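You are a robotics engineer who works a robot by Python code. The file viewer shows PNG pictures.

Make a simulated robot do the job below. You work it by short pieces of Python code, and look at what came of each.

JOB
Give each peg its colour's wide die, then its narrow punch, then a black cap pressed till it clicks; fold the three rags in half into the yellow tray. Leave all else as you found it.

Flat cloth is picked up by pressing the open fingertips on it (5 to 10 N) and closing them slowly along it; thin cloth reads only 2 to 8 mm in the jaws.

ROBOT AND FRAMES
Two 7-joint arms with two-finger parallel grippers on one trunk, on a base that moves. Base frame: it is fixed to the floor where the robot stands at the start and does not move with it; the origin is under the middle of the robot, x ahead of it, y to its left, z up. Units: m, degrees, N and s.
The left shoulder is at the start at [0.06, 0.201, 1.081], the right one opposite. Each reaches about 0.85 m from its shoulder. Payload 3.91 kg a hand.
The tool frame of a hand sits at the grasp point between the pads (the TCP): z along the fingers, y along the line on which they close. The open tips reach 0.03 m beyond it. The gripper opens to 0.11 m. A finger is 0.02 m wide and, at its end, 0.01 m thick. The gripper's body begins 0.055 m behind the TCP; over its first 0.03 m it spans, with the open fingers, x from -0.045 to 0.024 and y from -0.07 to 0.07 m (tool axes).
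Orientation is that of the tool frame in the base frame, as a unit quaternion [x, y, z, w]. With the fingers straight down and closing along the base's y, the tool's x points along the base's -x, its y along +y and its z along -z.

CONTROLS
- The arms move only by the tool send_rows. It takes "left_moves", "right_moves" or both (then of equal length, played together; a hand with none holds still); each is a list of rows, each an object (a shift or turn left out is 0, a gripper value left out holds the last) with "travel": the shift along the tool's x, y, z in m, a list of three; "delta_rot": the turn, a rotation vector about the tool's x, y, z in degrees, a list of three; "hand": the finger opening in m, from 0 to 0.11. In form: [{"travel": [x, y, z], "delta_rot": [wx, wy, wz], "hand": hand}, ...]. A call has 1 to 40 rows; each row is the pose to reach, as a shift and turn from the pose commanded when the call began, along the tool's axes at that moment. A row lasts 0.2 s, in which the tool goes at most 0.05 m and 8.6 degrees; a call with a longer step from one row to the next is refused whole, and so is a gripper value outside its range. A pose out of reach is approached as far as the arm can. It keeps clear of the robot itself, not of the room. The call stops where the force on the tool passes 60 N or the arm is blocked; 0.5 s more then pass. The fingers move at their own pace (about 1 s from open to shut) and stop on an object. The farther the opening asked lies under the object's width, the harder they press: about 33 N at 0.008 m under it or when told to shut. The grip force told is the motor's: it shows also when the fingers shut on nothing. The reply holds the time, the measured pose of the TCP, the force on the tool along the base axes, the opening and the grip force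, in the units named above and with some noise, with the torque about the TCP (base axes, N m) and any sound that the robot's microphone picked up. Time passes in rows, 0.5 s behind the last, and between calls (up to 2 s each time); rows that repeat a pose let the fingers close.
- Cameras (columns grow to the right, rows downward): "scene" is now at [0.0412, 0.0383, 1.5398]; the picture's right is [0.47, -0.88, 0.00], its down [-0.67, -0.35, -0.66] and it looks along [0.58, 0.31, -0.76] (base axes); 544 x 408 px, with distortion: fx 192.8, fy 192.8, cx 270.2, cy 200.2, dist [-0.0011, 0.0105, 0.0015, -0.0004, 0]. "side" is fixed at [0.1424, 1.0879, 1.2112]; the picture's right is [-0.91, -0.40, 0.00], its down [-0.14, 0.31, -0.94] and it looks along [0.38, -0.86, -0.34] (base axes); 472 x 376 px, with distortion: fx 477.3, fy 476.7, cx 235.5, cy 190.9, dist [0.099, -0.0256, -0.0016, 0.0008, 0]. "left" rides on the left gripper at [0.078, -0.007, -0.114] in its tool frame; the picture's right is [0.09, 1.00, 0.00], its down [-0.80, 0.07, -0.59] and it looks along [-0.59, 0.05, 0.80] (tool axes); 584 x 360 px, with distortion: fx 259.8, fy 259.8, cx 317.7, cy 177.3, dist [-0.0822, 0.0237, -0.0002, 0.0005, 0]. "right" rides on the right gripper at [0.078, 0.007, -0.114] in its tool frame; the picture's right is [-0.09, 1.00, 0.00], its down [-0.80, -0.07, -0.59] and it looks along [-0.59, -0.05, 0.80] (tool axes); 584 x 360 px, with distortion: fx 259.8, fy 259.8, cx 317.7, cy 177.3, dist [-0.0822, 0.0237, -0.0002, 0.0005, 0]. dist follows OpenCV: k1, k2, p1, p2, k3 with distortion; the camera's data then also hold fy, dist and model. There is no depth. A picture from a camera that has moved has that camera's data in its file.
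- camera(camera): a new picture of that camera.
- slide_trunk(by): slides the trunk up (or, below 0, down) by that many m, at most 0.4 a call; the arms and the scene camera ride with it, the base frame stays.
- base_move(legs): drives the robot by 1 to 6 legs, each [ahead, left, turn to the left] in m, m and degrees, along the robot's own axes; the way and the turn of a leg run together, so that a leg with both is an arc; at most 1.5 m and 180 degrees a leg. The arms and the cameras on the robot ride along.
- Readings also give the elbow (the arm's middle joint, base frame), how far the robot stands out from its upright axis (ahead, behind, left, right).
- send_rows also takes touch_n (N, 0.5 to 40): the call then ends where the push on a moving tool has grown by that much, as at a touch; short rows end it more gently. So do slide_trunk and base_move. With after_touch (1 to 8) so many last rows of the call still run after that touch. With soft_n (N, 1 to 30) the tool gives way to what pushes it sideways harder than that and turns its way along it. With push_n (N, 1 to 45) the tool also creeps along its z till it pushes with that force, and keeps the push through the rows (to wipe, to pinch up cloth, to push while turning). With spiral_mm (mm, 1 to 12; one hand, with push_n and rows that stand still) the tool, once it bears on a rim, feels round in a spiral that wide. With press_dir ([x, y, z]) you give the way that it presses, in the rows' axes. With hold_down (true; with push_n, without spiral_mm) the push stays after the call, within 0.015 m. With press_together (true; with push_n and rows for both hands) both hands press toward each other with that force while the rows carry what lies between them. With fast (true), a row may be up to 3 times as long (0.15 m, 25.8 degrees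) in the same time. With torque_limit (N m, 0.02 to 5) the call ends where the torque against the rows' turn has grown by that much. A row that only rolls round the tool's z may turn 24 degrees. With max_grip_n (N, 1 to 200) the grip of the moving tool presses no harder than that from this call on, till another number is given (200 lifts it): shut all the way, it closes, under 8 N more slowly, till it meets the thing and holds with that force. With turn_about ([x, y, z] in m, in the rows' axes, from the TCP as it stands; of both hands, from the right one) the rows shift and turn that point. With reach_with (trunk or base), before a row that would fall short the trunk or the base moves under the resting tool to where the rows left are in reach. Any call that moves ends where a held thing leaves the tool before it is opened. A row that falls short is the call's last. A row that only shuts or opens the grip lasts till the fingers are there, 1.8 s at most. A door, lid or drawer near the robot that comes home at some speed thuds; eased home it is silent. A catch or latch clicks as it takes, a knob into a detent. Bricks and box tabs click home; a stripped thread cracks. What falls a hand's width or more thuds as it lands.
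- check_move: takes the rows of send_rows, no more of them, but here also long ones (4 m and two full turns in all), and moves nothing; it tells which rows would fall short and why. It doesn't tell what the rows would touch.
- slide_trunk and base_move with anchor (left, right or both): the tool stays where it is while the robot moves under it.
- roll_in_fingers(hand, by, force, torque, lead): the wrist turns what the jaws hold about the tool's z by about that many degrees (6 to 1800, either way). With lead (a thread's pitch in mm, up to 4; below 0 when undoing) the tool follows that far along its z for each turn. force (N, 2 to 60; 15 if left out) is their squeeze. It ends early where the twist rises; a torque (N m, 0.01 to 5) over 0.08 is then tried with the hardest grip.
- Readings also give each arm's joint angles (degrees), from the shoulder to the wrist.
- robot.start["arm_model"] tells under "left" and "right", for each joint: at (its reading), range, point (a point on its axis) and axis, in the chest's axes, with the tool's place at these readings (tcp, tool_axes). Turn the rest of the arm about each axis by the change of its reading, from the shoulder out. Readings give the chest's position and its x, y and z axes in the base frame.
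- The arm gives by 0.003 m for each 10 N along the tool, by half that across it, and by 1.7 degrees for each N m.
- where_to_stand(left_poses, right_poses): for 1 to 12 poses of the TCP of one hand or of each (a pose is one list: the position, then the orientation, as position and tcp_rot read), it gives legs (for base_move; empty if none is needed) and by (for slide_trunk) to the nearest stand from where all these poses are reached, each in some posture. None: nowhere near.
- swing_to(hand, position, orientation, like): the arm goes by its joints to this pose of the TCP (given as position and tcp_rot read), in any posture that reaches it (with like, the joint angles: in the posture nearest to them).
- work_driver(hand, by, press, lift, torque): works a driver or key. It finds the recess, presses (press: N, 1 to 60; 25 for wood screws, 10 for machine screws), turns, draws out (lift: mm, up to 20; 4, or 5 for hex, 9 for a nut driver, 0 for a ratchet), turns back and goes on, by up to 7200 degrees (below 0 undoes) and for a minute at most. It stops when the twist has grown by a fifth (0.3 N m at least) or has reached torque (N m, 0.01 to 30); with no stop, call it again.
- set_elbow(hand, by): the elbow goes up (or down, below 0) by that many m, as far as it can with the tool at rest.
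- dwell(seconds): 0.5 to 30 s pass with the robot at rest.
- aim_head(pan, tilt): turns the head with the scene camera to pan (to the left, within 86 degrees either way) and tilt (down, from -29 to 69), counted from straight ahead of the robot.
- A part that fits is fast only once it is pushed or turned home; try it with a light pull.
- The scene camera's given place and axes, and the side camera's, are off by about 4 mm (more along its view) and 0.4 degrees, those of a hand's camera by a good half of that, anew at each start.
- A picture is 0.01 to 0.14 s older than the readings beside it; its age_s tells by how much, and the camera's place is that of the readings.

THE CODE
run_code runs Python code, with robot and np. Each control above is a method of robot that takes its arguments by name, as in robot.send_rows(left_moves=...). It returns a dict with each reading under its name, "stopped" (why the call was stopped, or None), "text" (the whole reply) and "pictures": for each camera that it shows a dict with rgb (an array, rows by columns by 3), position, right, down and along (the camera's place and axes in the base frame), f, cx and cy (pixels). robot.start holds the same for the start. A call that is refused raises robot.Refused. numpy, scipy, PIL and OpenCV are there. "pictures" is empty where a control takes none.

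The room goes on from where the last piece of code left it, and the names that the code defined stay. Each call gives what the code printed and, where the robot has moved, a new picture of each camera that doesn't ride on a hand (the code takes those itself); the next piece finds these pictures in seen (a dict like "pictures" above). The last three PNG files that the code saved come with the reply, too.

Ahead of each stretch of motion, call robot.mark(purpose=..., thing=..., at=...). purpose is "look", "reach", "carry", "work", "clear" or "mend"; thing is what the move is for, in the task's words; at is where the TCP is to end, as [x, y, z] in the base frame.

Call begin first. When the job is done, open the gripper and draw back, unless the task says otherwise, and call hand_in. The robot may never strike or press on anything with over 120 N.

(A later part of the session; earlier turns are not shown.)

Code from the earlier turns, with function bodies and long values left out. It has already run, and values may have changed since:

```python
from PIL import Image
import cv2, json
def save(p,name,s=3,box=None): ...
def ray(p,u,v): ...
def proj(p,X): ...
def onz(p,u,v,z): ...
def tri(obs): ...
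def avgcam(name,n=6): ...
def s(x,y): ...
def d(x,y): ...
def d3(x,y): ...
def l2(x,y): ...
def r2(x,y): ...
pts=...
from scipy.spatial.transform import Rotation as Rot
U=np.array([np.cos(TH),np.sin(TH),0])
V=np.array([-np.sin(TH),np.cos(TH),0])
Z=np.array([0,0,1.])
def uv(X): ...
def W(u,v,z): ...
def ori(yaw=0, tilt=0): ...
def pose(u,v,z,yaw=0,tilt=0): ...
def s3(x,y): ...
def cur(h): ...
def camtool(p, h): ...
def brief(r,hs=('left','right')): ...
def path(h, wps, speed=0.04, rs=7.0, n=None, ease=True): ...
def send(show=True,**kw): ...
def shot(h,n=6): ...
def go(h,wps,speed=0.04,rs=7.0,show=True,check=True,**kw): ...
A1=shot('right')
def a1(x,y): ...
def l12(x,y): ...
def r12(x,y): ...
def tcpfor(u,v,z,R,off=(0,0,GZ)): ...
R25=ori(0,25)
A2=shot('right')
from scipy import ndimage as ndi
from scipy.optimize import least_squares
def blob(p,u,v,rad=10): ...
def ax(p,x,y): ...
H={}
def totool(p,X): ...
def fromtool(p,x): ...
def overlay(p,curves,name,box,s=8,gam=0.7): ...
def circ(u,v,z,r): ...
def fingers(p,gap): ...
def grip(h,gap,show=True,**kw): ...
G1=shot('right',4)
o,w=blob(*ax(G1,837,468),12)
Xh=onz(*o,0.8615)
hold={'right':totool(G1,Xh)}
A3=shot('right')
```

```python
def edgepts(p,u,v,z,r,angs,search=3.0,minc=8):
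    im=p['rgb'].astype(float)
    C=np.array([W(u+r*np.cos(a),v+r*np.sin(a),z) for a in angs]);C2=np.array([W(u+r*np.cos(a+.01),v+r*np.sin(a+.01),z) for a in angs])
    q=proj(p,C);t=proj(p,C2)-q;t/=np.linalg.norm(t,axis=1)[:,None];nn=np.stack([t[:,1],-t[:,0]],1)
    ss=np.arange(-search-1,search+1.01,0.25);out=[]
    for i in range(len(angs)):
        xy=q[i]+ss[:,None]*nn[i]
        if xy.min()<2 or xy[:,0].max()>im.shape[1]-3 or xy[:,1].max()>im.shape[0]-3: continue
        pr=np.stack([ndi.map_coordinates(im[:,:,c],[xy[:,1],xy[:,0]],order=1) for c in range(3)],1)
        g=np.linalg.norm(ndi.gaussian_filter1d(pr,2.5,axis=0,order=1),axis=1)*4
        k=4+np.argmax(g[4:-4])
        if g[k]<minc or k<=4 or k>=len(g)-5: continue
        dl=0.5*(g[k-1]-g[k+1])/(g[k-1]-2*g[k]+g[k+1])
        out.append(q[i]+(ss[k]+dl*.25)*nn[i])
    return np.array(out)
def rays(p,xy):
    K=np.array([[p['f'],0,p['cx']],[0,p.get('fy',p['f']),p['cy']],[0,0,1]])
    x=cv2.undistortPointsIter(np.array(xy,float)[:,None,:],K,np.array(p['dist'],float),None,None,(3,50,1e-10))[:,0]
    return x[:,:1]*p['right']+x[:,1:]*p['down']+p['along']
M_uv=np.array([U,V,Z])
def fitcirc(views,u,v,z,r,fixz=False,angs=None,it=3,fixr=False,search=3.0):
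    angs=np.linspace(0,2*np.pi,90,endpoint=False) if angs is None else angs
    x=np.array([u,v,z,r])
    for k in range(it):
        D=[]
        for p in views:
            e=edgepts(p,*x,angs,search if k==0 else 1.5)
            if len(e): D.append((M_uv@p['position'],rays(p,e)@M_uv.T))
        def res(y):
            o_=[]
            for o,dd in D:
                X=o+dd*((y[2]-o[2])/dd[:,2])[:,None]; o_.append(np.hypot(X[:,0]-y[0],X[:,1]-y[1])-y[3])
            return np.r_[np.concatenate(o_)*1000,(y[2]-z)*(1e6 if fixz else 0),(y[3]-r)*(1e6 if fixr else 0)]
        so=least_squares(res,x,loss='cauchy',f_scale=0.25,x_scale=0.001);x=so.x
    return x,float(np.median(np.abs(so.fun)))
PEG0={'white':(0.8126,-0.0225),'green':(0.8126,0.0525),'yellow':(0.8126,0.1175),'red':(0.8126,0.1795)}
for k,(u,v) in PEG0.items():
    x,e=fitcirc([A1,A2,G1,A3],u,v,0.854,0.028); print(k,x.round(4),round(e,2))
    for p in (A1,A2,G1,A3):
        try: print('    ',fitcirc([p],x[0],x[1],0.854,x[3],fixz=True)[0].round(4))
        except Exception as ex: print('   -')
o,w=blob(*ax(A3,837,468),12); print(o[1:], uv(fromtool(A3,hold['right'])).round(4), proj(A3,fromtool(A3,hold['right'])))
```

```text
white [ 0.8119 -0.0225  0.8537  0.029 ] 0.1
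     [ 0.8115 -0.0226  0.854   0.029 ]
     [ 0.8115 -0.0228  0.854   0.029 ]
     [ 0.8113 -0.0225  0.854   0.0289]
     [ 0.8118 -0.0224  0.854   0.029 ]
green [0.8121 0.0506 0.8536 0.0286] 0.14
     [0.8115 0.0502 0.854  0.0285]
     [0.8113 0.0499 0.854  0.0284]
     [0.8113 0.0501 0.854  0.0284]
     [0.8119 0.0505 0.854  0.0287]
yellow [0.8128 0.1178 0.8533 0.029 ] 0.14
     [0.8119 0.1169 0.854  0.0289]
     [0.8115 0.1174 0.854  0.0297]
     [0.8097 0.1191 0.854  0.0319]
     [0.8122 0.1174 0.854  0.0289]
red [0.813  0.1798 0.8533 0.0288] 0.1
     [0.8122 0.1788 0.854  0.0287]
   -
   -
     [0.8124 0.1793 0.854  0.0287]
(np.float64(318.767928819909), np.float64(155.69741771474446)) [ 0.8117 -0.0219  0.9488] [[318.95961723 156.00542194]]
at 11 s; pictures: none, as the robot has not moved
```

```python
PEG={'white':(0.8118,-0.0224),'green':(0.8119,0.0505),'yellow':(0.8122,0.1174),'red':(0.8124,0.1793)}
def holepos(h): p,R=cur(h); return uv(p+R.apply(hold[h]))
def lower(h,peg,ztop_end,R,zmid,touch=6,speed=0.012):
    u,v=PEG[peg]
    r=go(h,[(tcpfor(u,v,zmid,R,hold[h]),R),(tcpfor(u,v,ztop_end,R,hold[h]),R)],speed=speed,touch_n=touch)
    print('hole top at',holepos(h).round(4)); return r
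r=lower('right','white',0.854+0.0232-0.003,G1['R'],0.938)
```

```text
t 15.1 stopped stopped in row 8 (right hand): the force on the tool changed by as much as was asked; the commanded pose now lies on the row's line, as far along as the tool got
  right uvz [ 0.8043 -0.0231  0.89  ] F [-0.4 -0.7 -0.9] gap 0.0439 grip 33.3 elb [ 0.53 -0.12  1.31] q [-24.6, 54.3, -11.6, 90.6, -45.6, 23.3, 54.8]
  > right joints allow a turn about the tool's z of: [200.0, -240.0]
  > stopped in row 8 (right hand): the force on the tool changed by as much as was asked; the commanded pose now lies on the row's line, as far along as the tool got
hole top at [ 0.8127 -0.0228  0.8771]
at 15 s; pictures: scene, side
```

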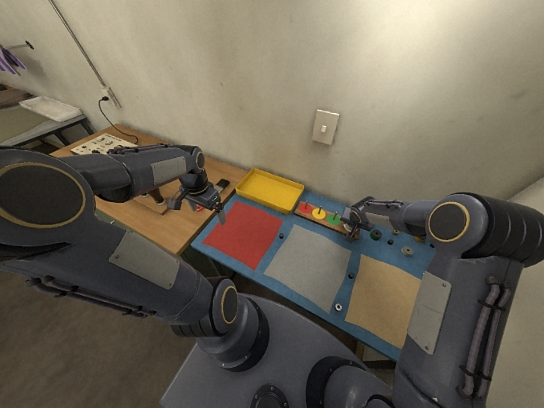

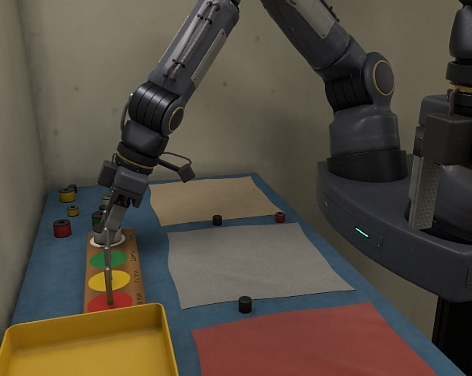

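```python
far=np.linspace(-np.pi/2-0.3,np.pi/2+0.3,50)
PART={}
for k,g,vs in [('die_green',(0.820,-0.124,0.8615,0.0185),[A1,A2,A3]),('die_red',(0.8898,-0.1019,0.8615,0.014),[A1,A3]),('die_yellow',(0.891,-0.279,0.8615,0.0155),[A3]),('p_white',(0.8041,-0.2423,0.8535,0.0175),[A1,A2,G1,A3]),('p_green',(0.7808,-0.3307,0.8535,0.014),[A1,A2,G1]),('p_yellow',(0.8756,-0.1956,0.8535,0.011),[A1,A2,A3])]:
    x,e=fitcirc(vs,*g,fixz=True,search=2.5);PART[k]=x;print(k,x.round(4),round(e,2))
robot.mark(purpose='clear',thing='white die',at=list(tcpfor(0.808,-0.03,0.935,R25)))
grip('right',0.057,show=False)
robot.mark(purpose='reach',thing='green die',at=list(tcpfor(0.820,-0.124,0.856,R25)))
go('right',[(tcpfor(0.811,-0.0228,0.905,R25),R25),(tcpfor(0.809,-0.04,0.935,R25),R25),(tcpfor(0.812,-0.10,0.928,R25),R25),(tcpfor(0.817,-0.124,0.895,R25),R25)],speed=0.035)
A4=shot('right'); save(A4,'a.png',3,(40,0,584,260))
print(fitcirc([A4],*PART['die_green'],fixz=True))
```

```text
die_green [ 0.8199 -0.124   0.8615  0.0188] 0.12
die_red [ 0.8894 -0.1018  0.8615  0.0144] 0.15
die_yellow [ 0.8897 -0.2824  0.8615  0.0173] 0.27
p_white [ 0.804  -0.2422  0.8535  0.0174] 0.16
p_green [ 0.7805 -0.3302  0.8535  0.0141] 0.15
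p_yellow [ 0.8757 -0.1957  0.8535  0.0108] 0.16
t 17.6 stopped None
  right uvz [ 0.8086 -0.1245  0.9124] F [-0.1  0.1 -0.4] gap 0.0571 grip 0.0 elb [ 0.51 -0.2   1.32] q [-11.5, 45.2, -8.4, 94.3, -43.2, 22.4, 39.6]
  > right joints allow a turn about the tool's z of: [220.0, -230.0]
Traceback (most recent call last):
  File "code16", line 11, in <module>
    print(fitcirc([A4],*PART['die_green'],fixz=True))
          ~~~~~~~^^^^^^^^^^^^^^^^^^^^^^^^^^^^^^^^^^^
  File "code14", line 35, in fitcirc
    so=least_squares(res,x,loss='cauchy',f_scale=0.25,x_scale=0.001);x=so.x
  File "code14", line 34, in res
    return np.r_[np.concatenate(o_)*1000,(y[2]-z)*(1e6 if fixz else 0),(y[3]-r)*(1e6 if fixr else 0)]
                 ~~~~~~~~~~~~~~^^^^
ValueError: need at least one array to concatenate
at 18 s; pictures: scene, side, a.png
```

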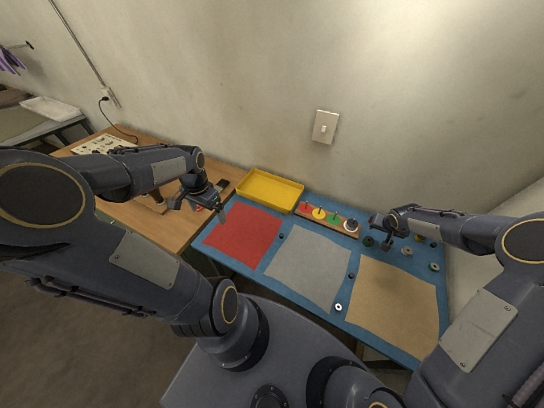

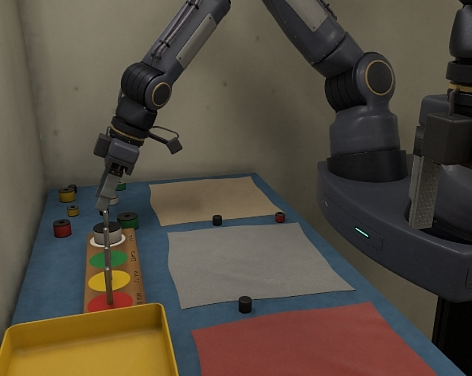

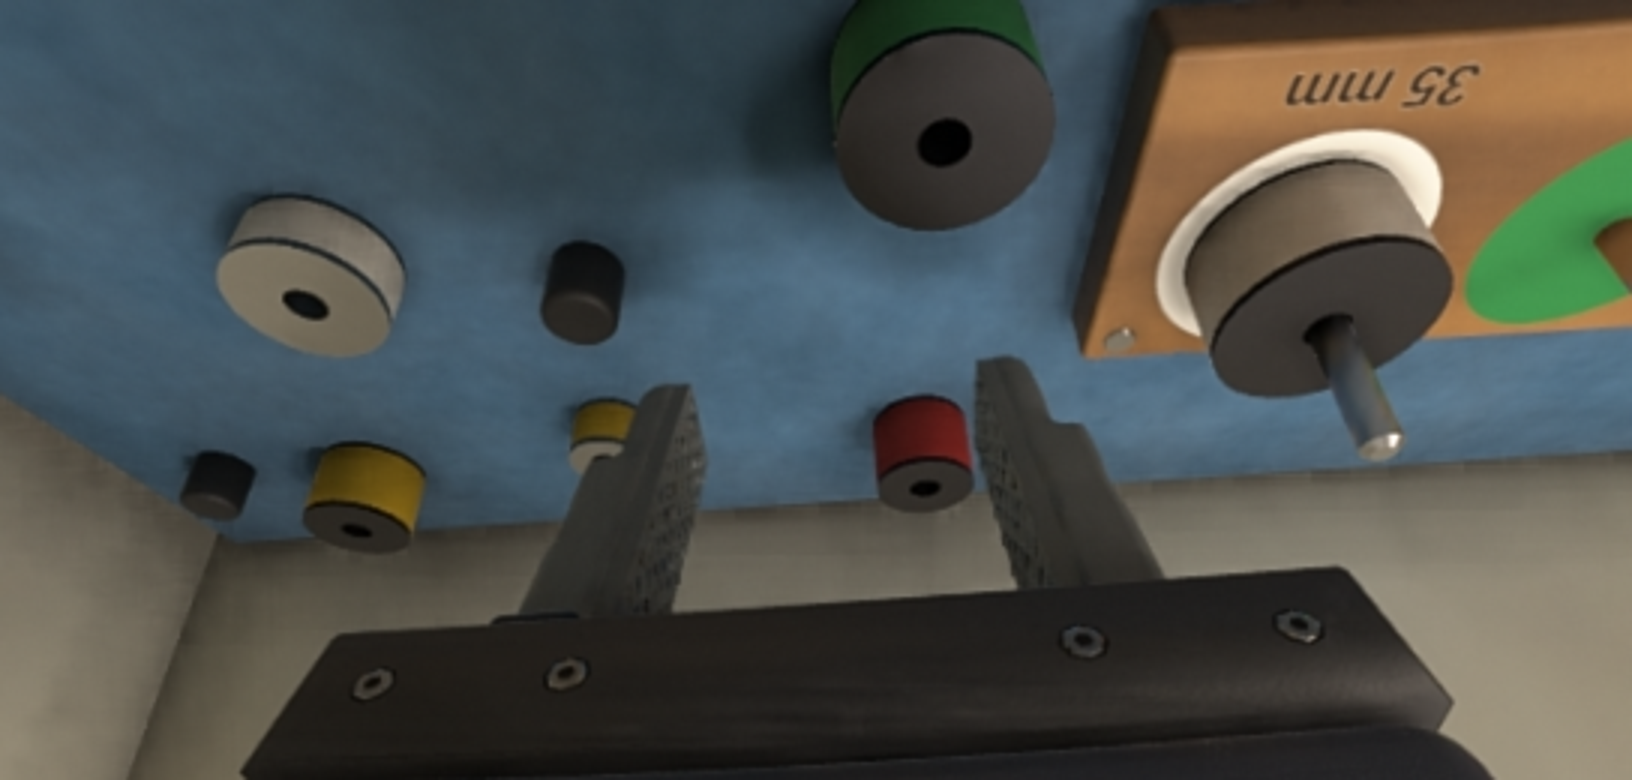

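```python
o,w=blob(*ax(A4,944,142),14);X=uv(onz(*o,0.8615));print(X.round(4))
x,e=fitcirc([A4],X[0],X[1],0.8615,0.0188,fixz=True);print(x.round(4),e);PART['die_green']=x
for k,q,z,rd in [('die_red',(926,488),.8615,8),('die_yellow',(355,531),.8615,8),('p_white',(305,305),.8535,12)]:
    o,w=blob(*ax(A4,*q),rd);print(k,uv(onz(*o,z)).round(4),PART[k].round(4))
D4=avgcam('side');S4=avgcam('scene')
save(D4,'b.png',4,(30,165,330,330));save(S4,'c.png',5,(190,160,470,380))
```

```text
[ 0.7748 -0.101   0.8615]
[ 0.7749 -0.1009  0.8615  0.0189] 0.04582404049022909
die_red [ 0.8894 -0.1017  0.8615] [ 0.8894 -0.1018  0.8615  0.0144]
die_yellow [ 0.891  -0.2835  0.8615] [ 0.8897 -0.2824  0.8615  0.0173]
p_white [ 0.804  -0.242   0.8535] [ 0.804  -0.2422  0.8535  0.0174]
at 18 s; pictures: b.png, c.png
```

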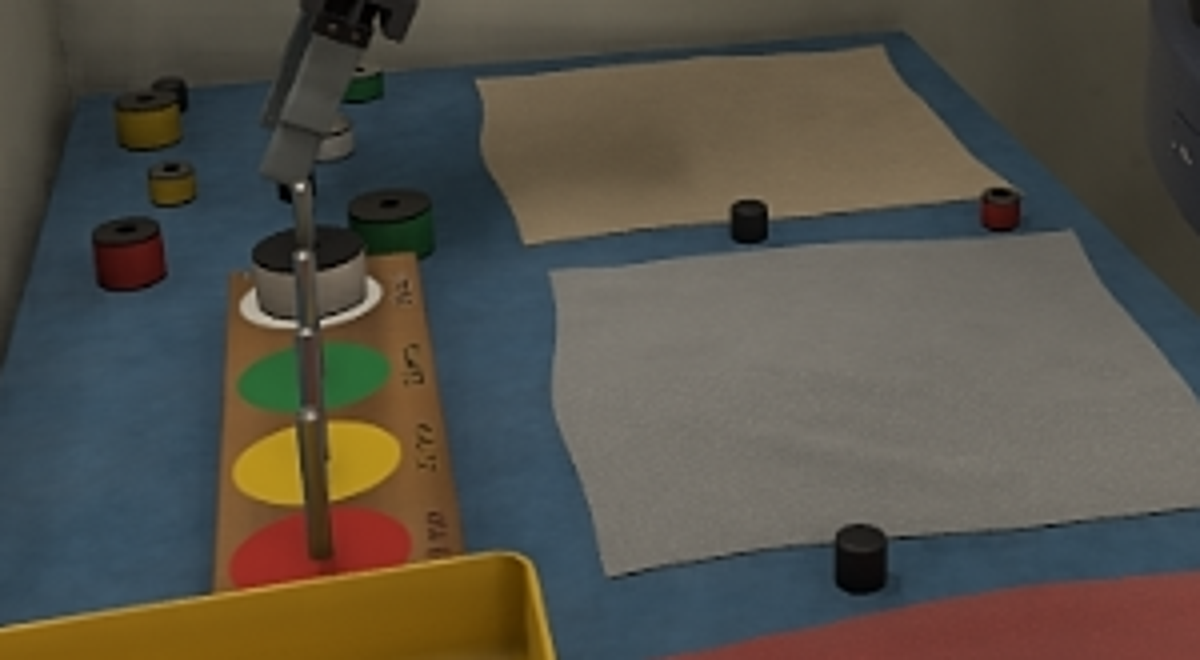

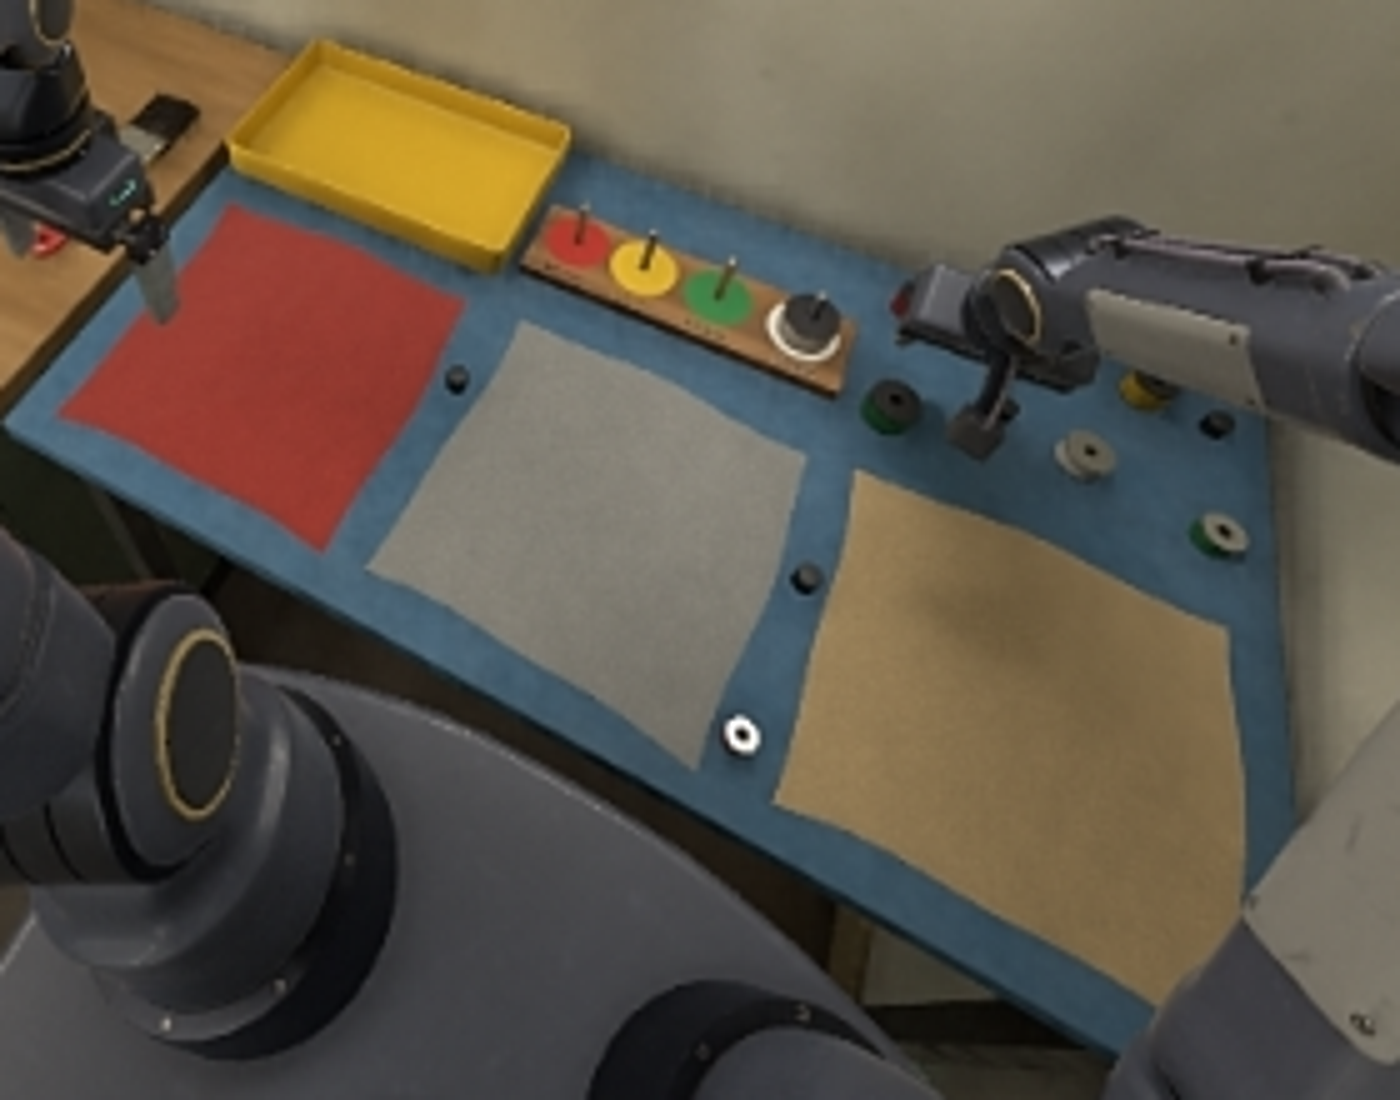

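```python
print([uv(onz(*ax(A4,*q),0.854)).round(4) for q in [(1172,48),(1085,357)]])
def measure_hold(h,u,v,ztop,rad=12):
    p=shot(h,4); q=proj(p,W(u,v,ztop))[0]; o,w=blob(p,q[0],q[1],rad); Xh=onz(*o,ztop)
    hold[h]=totool(p,Xh); print('held at',uv(Xh).round(4),hold[h].round(4),'px',np.round(o[1:],1)); p['hpx']=np.array(o[1:]); return p
def recheck(h,pg,rad=12):
    p=shot(h,4); o,w=blob(p,*pg['hpx'],rad); print('shift in hand px',(np.array(o[1:])-pg['hpx']).round(2),'hole at',holepos(h).round(4)); return p
u,v=PART['die_green'][:2]
robot.mark(purpose='reach',thing='green die',at=list(tcpfor(u,v,0.856,R25)))
go('right',[(tcpfor(u+.005,v-.002,0.888,R25),R25,0.049),(tcpfor(u,v,0.874,R25),R25,0.049),(tcpfor(u,v,0.856,R25),R25,0.049)],speed=0.018)
r=grip('right',0.0)
G2=measure_hold('right',u,v,0.8615)
assert 0.034<r['right_finger_gap']<0.041
pu,pv=PEG['green']
robot.mark(purpose='carry',thing='green die',at=list(tcpfor(pu,pv,0.872,R25)))
go('right',[(tcpfor(u-.003,v+.003,0.90,R25),R25),(tcpfor(u,-0.06,0.943,R25),R25),(tcpfor(0.80,0.01,0.948,R25),R25),(tcpfor(pu,pv,0.945,G2['R'],hold['right']),G2['R'])],speed=0.035)
A5=recheck('right',G2); save(A5,'a.png',3,(40,0,584,260))
print(fitcirc([A5],pu,pv,0.854,0.029,fixz=True))
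```

```text
[array([ 0.7651, -0.0624,  0.854 ]), array([ 0.8432, -0.0619,  0.854 ])]
t 19.1 stopped None
  right uvz [ 0.767  -0.0999  0.8745] F [ 0.1  0.1 -0.1] gap 0.0488 grip 0.0 elb [ 0.52 -0.15  1.32] q [-22.3, 49.0, -19.7, 103.1, -46.8, 11.3, 52.2]
  > right joints allow a turn about the tool's z of: [220.0, -240.0]
t 20.2 stopped None
  right uvz [ 0.7666 -0.1003  0.875 ] F [ 0.2 -1.   2.7] gap 0.0373 grip 32.9 elb [ 0.51 -0.15  1.32] q [-22.4, 48.9, -19.8, 103.2, -46.8, 11.2, 52.2]
  > right joints allow a turn about the tool's z of: [220.0, -240.0]
held at [ 0.7745 -0.1002  0.8615] [-0.0014  0.0002  0.0156] px [318.7 154.6]
t 23.0 stopped None
  right uvz [0.8042 0.0501 0.9579] F [-0.4  0.2 -2.4] gap 0.0373 grip 32.7 elb [ 0.51 -0.1   1.32] q [-31.6, 52.5, -7.3, 82.6, -39.0, 36.7, 53.1]
  > right joints allow a turn about the tool's z of: [180.0, -240.0]
shift in hand px [ 0.04 -0.03] hole at [0.8122 0.0503 0.9444]
(array([0.81237789, 0.05068635, 0.854     , 0.02871636]), 0.037503502650112)
at 23 s; pictures: scene, side, a.png
```

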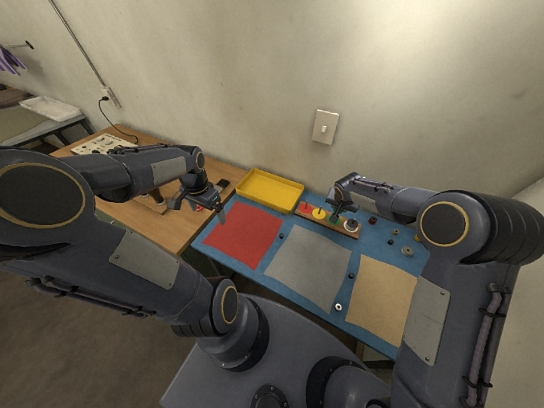

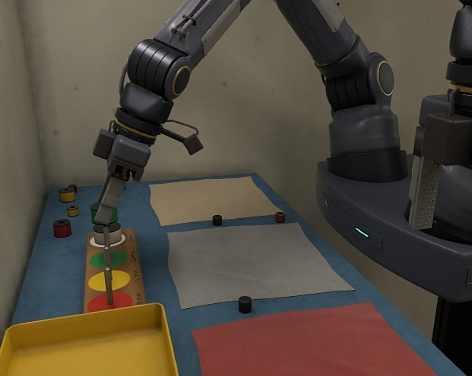

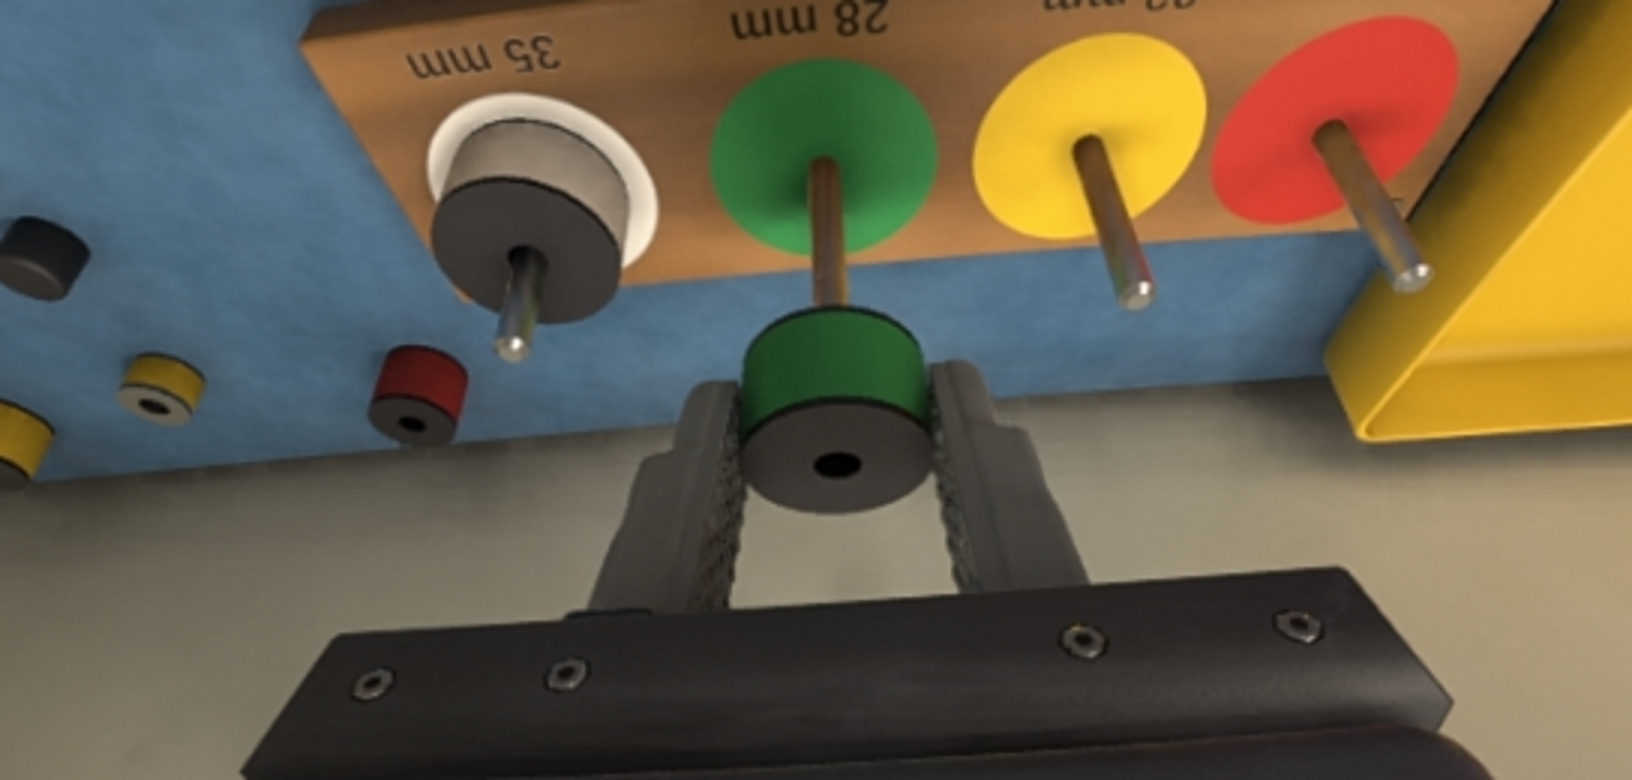

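```python
PEG['green']=(0.8121,0.0506)
for k in ('yellow','red'): print(k,fitcirc([A5],*PEG[k],0.854,0.029,fixz=True)[0].round(4))
r=lower('right','green',0.854+0.0232-0.003,G2['R'],0.935)
assert holepos('right')[2]<0.879
robot.mark(purpose='clear',thing='green die',at=list(tcpfor(0.808,0.04,0.935,R25)))
grip('right',0.047,show=False)
RY=ori(-20,25)
robot.mark(purpose='reach',thing='yellow die',at=list(tcpfor(0.891,-0.283,0.856,RY)))
r=go('right',[(tcpfor(0.811,0.0506,0.905,R25),R25),(tcpfor(0.809,0.03,0.94,R25),R25),(tcpfor(0.83,-0.10,0.94,R25),ori(-7,25)),(tcpfor(0.868,-0.24,0.92,RY),ori(-17,25)),(tcpfor(0.886,-0.281,0.895,RY),RY)],speed=0.04)
print(r['stands out'])
A6=shot('right'); save(A6,'a.png',3,(40,0,584,260))
```

```text
yellow [0.8127 0.1177 0.854  0.0289]
red [0.8128 0.1796 0.854  0.0288]
t 26.1 stopped None
  right uvz [0.8044 0.0509 0.8911] F [-0.3  0.5  3.5] gap 0.0376 grip 33.0 elb [ 0.53 -0.07  1.29] q [-32.1, 60.1, -11.5, 83.2, -40.9, 28.6, 58.6]
  > right joints allow a turn about the tool's z of: [180.0, -250.0]
hole top at [0.8123 0.051  0.8776]
t 31.5 stopped None
  right uvz [ 0.8788 -0.2786  0.9092] F [-0.3  0.1 -0.2] gap 0.0475 grip 0.1 elb [ 0.54 -0.25  1.27] q [4.1, 50.8, -7.4, 72.6, -33.1, 32.5, 32.3]
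  > right joints allow a turn about the tool's z of: [190.0, -220.0]
[0.69, 0.29, 0.47, 0.37]
at 32 s; pictures: scene, side, a.png
```

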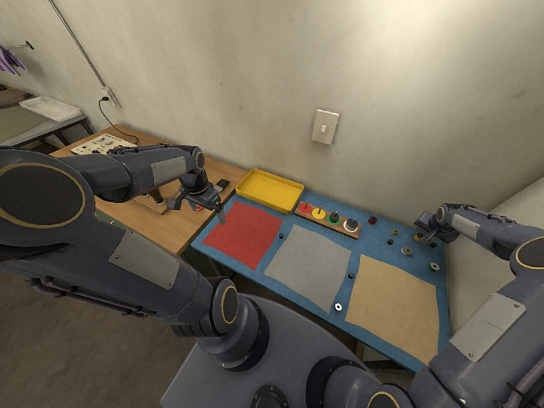

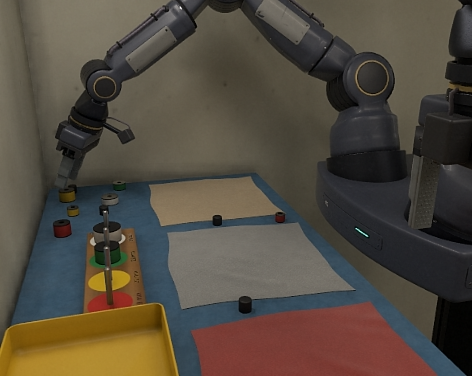

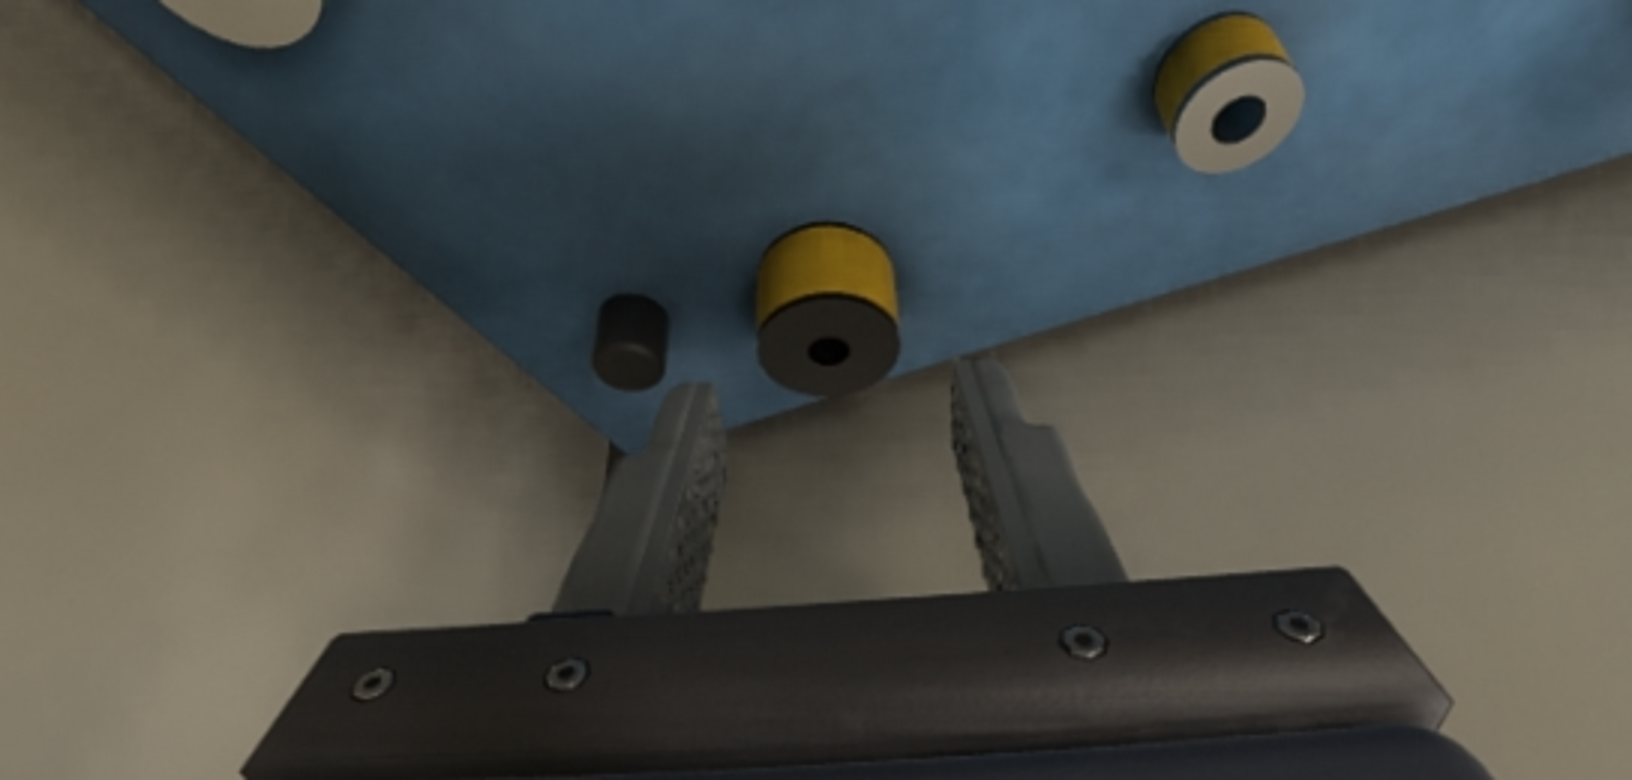

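```python
PEG['yellow']=(0.8124,0.1176);PEG['red']=(0.8126,0.1795)
o,w=blob(*ax(A6,828,351),12);X=uv(onz(*o,0.8615));print(X.round(4))
print(fitcirc([A6],X[0],X[1],0.8615,0.016,fixz=True))
print('table corner',uv(onz(*ax(A6,632,456),0.838)),uv(onz(*ax(A6,1630,155),0.838)),uv(onz(*ax(A6,75,0),0.838)))
u,v=X[:2]
go('right',[(tcpfor(u,v,0.874,RY),RY,0.044),(tcpfor(u,v,0.856,RY),RY,0.044)],speed=0.018)
r=grip('right',0.0)
G3=measure_hold('right',u,v,0.8615)
assert 0.028<r['right_finger_gap']<0.035
def yawed(R,dy): return Rot.from_euler('z',dy,degrees=True)*R
pu,pv=PEG['yellow'];Rp=yawed(G3['R'],25)
robot.mark(purpose='carry',thing='yellow die',at=list(tcpfor(pu,pv,0.872,Rp)))
go('right',[(tcpfor(u-.004,v+.003,0.895,RY),G3['R']),(tcpfor(0.85,-0.17,0.94,RY),yawed(G3['R'],8)),(tcpfor(0.815,0.03,0.95,R25),yawed(G3['R'],20)),(tcpfor(pu,pv,0.945,Rp,hold['right']),Rp)],speed=0.04)
A7=recheck('right',G3); save(A7,'a.png',3,(40,0,584,260))
print(fitcirc([A7],pu,pv,0.854,0.029,fixz=True))
```

```text
[ 0.8911 -0.284   0.8615]
(array([ 0.89009935, -0.2836318 ,  0.8615    ,  0.01647448]), 0.1861478482733398)
table corner [ 0.93074012 -0.37009837  0.838     ] [ 0.93386136 -0.10972115  0.838     ] [ 0.77677231 -0.37074589  0.838     ]
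t 32.6 stopped None
  right uvz [ 0.8839 -0.2811  0.8738] F [-0.1 -0.1 -0.2] gap 0.0446 grip 0.1 elb [ 0.56 -0.25  1.25] q [4.9, 55.3, -8.6, 70.9, -33.3, 29.5, 33.4]
  > right joints allow a turn about the tool's z of: [190.0, -220.0]
t 33.6 stopped None
  right uvz [ 0.8832 -0.2808  0.8742] F [ 0.8 -1.4  2. ] gap 0.031 grip 33.1 elb [ 0.56 -0.25  1.25] q [4.4, 55.1, -9.2, 71.6, -33.6, 28.5, 34.1]
  > right joints allow a turn about the tool's z of: [190.0, -220.0]
held at [ 0.8908 -0.2834  0.8615] [-0.0019  0.0002  0.0149] px [318.8 156. ]
t 37.6 stopped None
  right uvz [0.8049 0.1162 0.958 ] F [-0.4 -0.  -1.8] gap 0.031 grip 32.6 elb [ 0.51 -0.07  1.3 ] q [-35.3, 58.3, -4.9, 74.5, -37.5, 40.6, 51.1]
  > right joints allow a turn about the tool's z of: [180.0, -240.0]
shift in hand px [ 0.01 -0.  ] hole at [0.8129 0.1171 0.9453]
(array([0.81243611, 0.11775239, 0.854     , 0.0288865 ]), 0.036133055321347154)
at 38 s; pictures: scene, side, a.png
```

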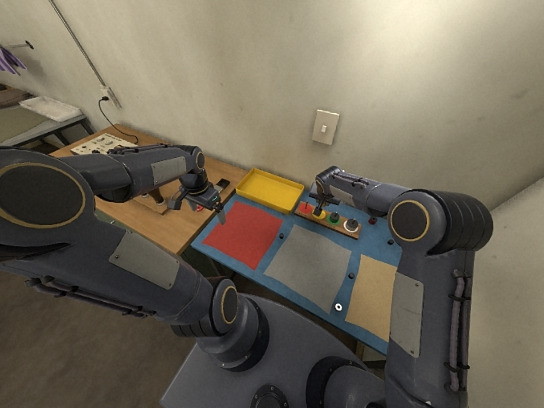

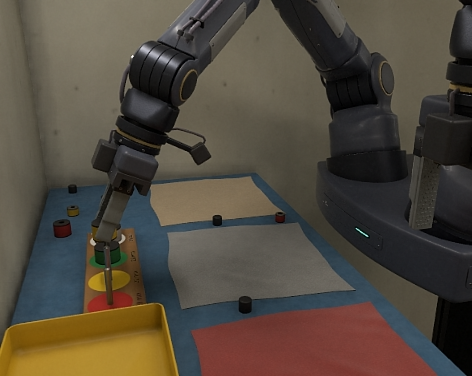

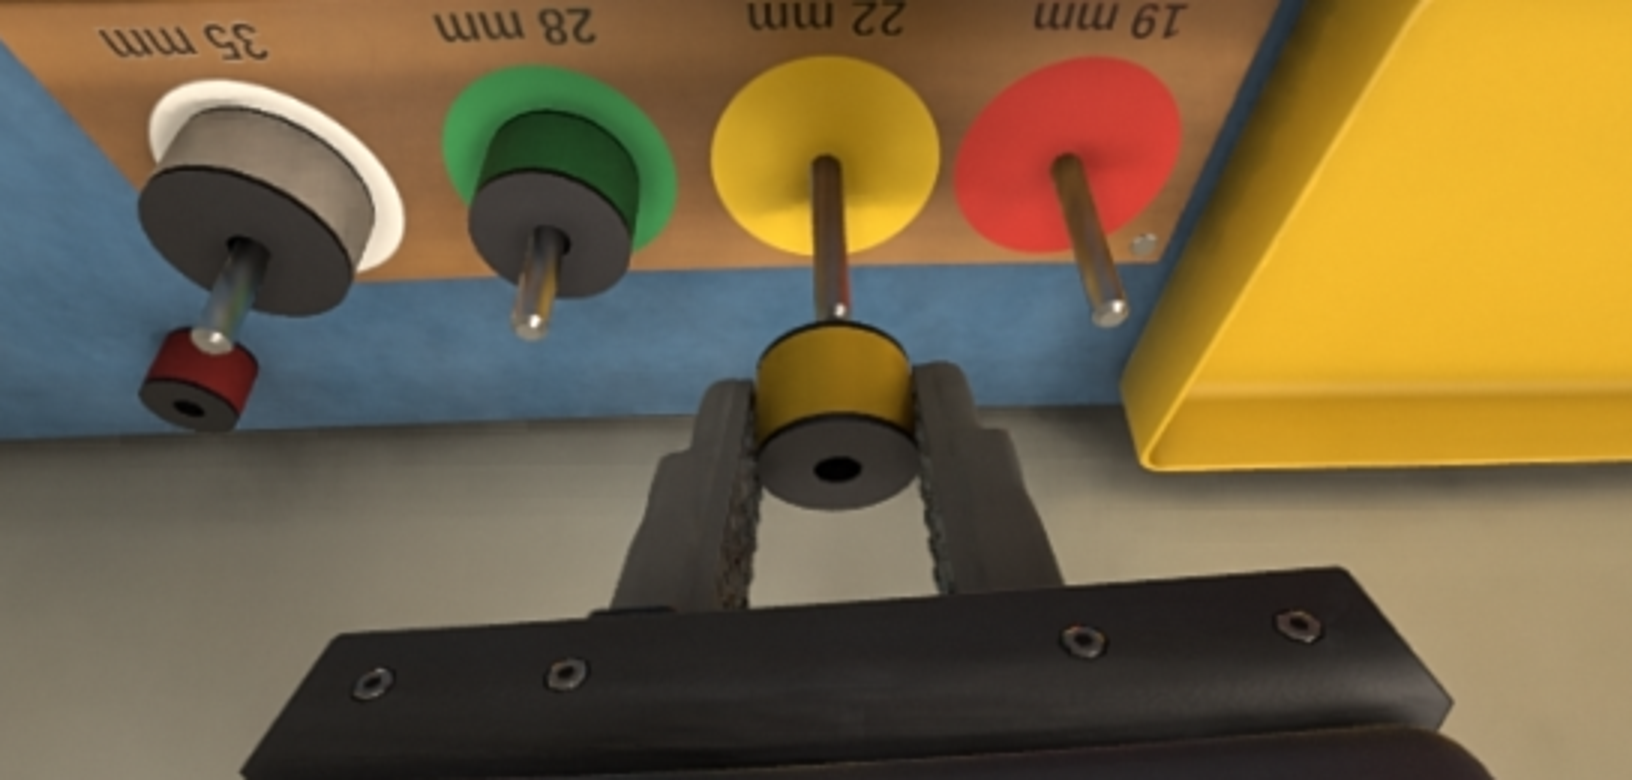

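```python
Xr,e=tri([ax(A7,1147,466),ax(A5,1362,436),ax(A3,1552,416),d3(20,990)]);print('tray far right rim',uv(Xr).round(4),e)
print([uv(onz(*ax(A7,*q),Xr[2])).round(4) for q in [(1425,0),(1290,220),(1632,460)]])
r=lower('right','yellow',0.854+0.0232-0.0015,Rp,0.935)
assert holepos('right')[2]<0.879
robot.mark(purpose='clear',thing='yellow die',at=list(tcpfor(0.81,0.10,0.94,R25)))
grip('right',0.042,show=False)
robot.mark(purpose='reach',thing='red die',at=list(tcpfor(0.8894,-0.1018,0.856,R25)))
r=go('right',[(tcpfor(0.812,0.1176,0.907,Rp),Rp),(tcpfor(0.82,0.10,0.942,Rp),Rp),(tcpfor(0.865,-0.03,0.937,R25),R25),(tcpfor(0.886,-0.1018,0.895,R25),R25)],speed=0.04)
A8=shot('right'); save(A8,'a.png',3,(40,0,584,260))
def locate(p,u,v,z,rad=12):
    q=proj(p,W(u,v,z))[0]; o,w=blob(p,q[0],q[1],rad); X=uv(onz(*o,z)); print('found at',X.round(4),'off',(X[:2]-[u,v]).round(4),'hole px',round(w,1)); return X
X=locate(A8,0.8894,-0.1018,0.8615)
```

```text
tray far right rim [0.9232 0.2361 0.8756] [0.0007, 0.0004, 0.0013, 0.0013]
[array([0.7596, 0.2327, 0.8756]), array([0.8118, 0.2324, 0.8756]), array([0.9267, 0.4392, 0.8756])]
t 40.8 stopped None
  right uvz [0.8037 0.1167 0.8901] F [-1.3  0.7  1.5] gap 0.031 grip 33.0 elb [ 0.53 -0.04  1.28] q [-35.5, 65.1, -8.7, 76.1, -39.5, 31.6, 55.9]
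  > right joints allow a turn about the tool's z of: [180.0, -240.0]
hole top at [0.8117 0.1176 0.8774]
t 44.6 stopped None
  right uvz [ 0.8768 -0.1013  0.9135] F [-0.2  0.1 -0.1] gap 0.0419 grip 0.0 elb [ 0.55 -0.19  1.28] q [-9.4, 54.3, -3.6, 76.0, -37.2, 31.4, 32.0]
  > right joints allow a turn about the tool's z of: [200.0, -220.0]
found at [ 0.8896 -0.1016  0.8615] off [0.0002 0.0002] hole px 13.3
at 45 s; pictures: scene, side, a.png
```

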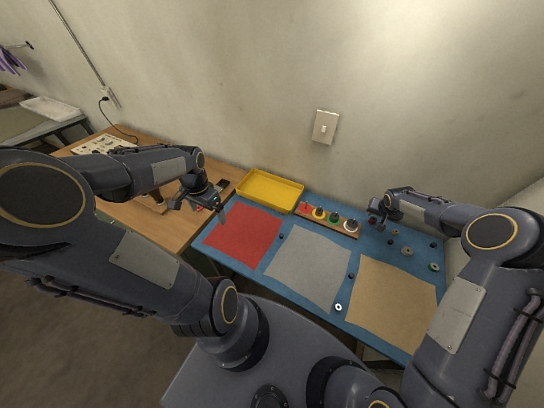

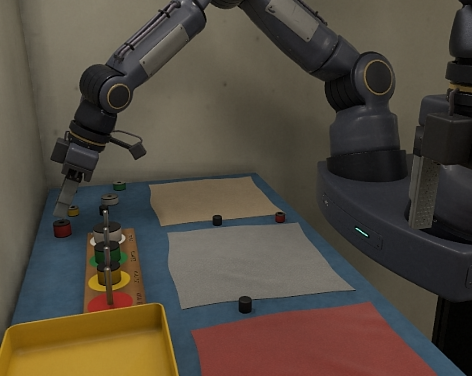

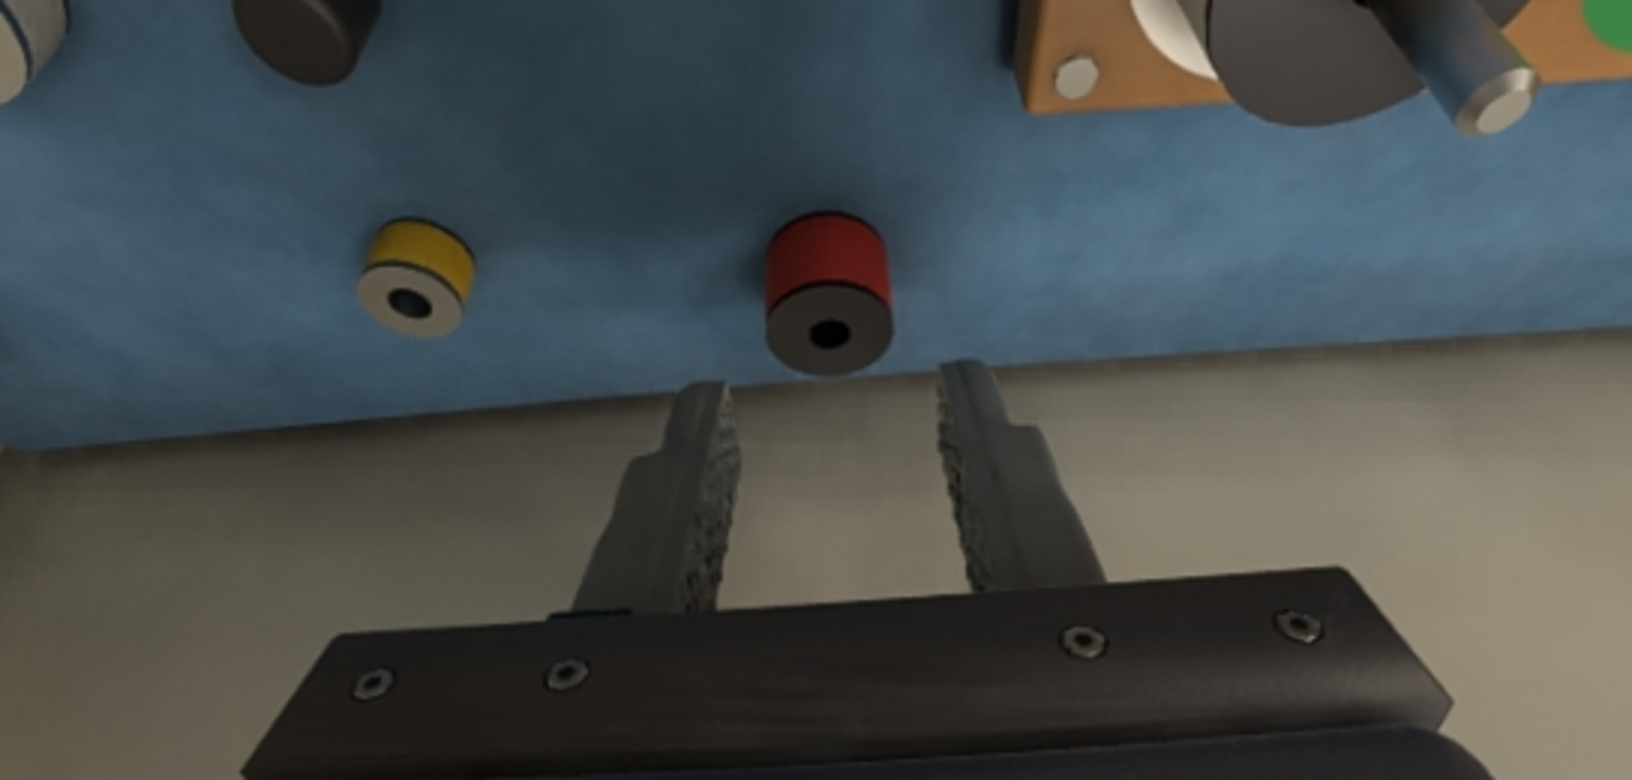

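```python
u,v=X[:2]
go('right',[(tcpfor(u,v,0.874,R25),R25),(tcpfor(u,v,0.856,R25),R25)],speed=0.018)
r=grip('right',0.0)
G4=measure_hold('right',u,v,0.8615)
assert 0.025<r['right_finger_gap']<0.032
pu,pv=PEG['red'];Rp=yawed(G4['R'],10)
robot.mark(purpose='carry',thing='red die',at=list(tcpfor(pu,pv,0.872,Rp)))
go('right',[(tcpfor(u-.002,v+.003,0.90,R25),G4['R']),(tcpfor(0.87,-0.04,0.943,R25),yawed(G4['R'],2)),(tcpfor(0.825,0.11,0.948,R25),yawed(G4['R'],8)),(tcpfor(pu,pv,0.945,Rp,hold['right']),Rp)],speed=0.04)
A9=recheck('right',G4); save(A9,'a.png',3,(40,0,584,260))
print(fitcirc([A9],pu,pv,0.854,0.029,fixz=True))
```

```text
t 45.6 stopped None
  right uvz [ 0.8811 -0.1014  0.8736] F [-0.2  0.1 -0.3] gap 0.0419 grip 0.2 elb [ 0.57 -0.18  1.26] q [-9.0, 59.1, -5.6, 74.7, -37.8, 27.5, 33.7]
  > right joints allow a turn about the tool's z of: [200.0, -220.0]
t 46.6 stopped None
  right uvz [ 0.8812 -0.1015  0.8742] F [-0.4  0.1  0. ] gap 0.0281 grip 33.0 elb [ 0.57 -0.18  1.26] q [-9.0, 59.1, -5.5, 74.5, -37.7, 27.8, 33.6]
  > right joints allow a turn about the tool's z of: [200.0, -220.0]
held at [ 0.8897 -0.1013  0.8615] [-0.0024  0.0002  0.0151] px [318.8 156.2]
t 49.1 stopped None
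  right uvz [0.8039 0.1785 0.9574] F [ 0.1 -0.1 -1.6] gap 0.0281 grip 33.3 elb [ 0.52 -0.04  1.28] q [-38.0, 64.6, -1.9, 64.7, -36.4, 45.2, 48.0]
  > right joints allow a turn about the tool's z of: [170.0, -230.0]
shift in hand px [ 0.04 -0.03] hole at [0.8123 0.1801 0.9447]
(array([0.81256577, 0.17967193, 0.854     , 0.02879317]), 0.034872259656098734)
at 49 s; pictures: scene, side, a.png
```

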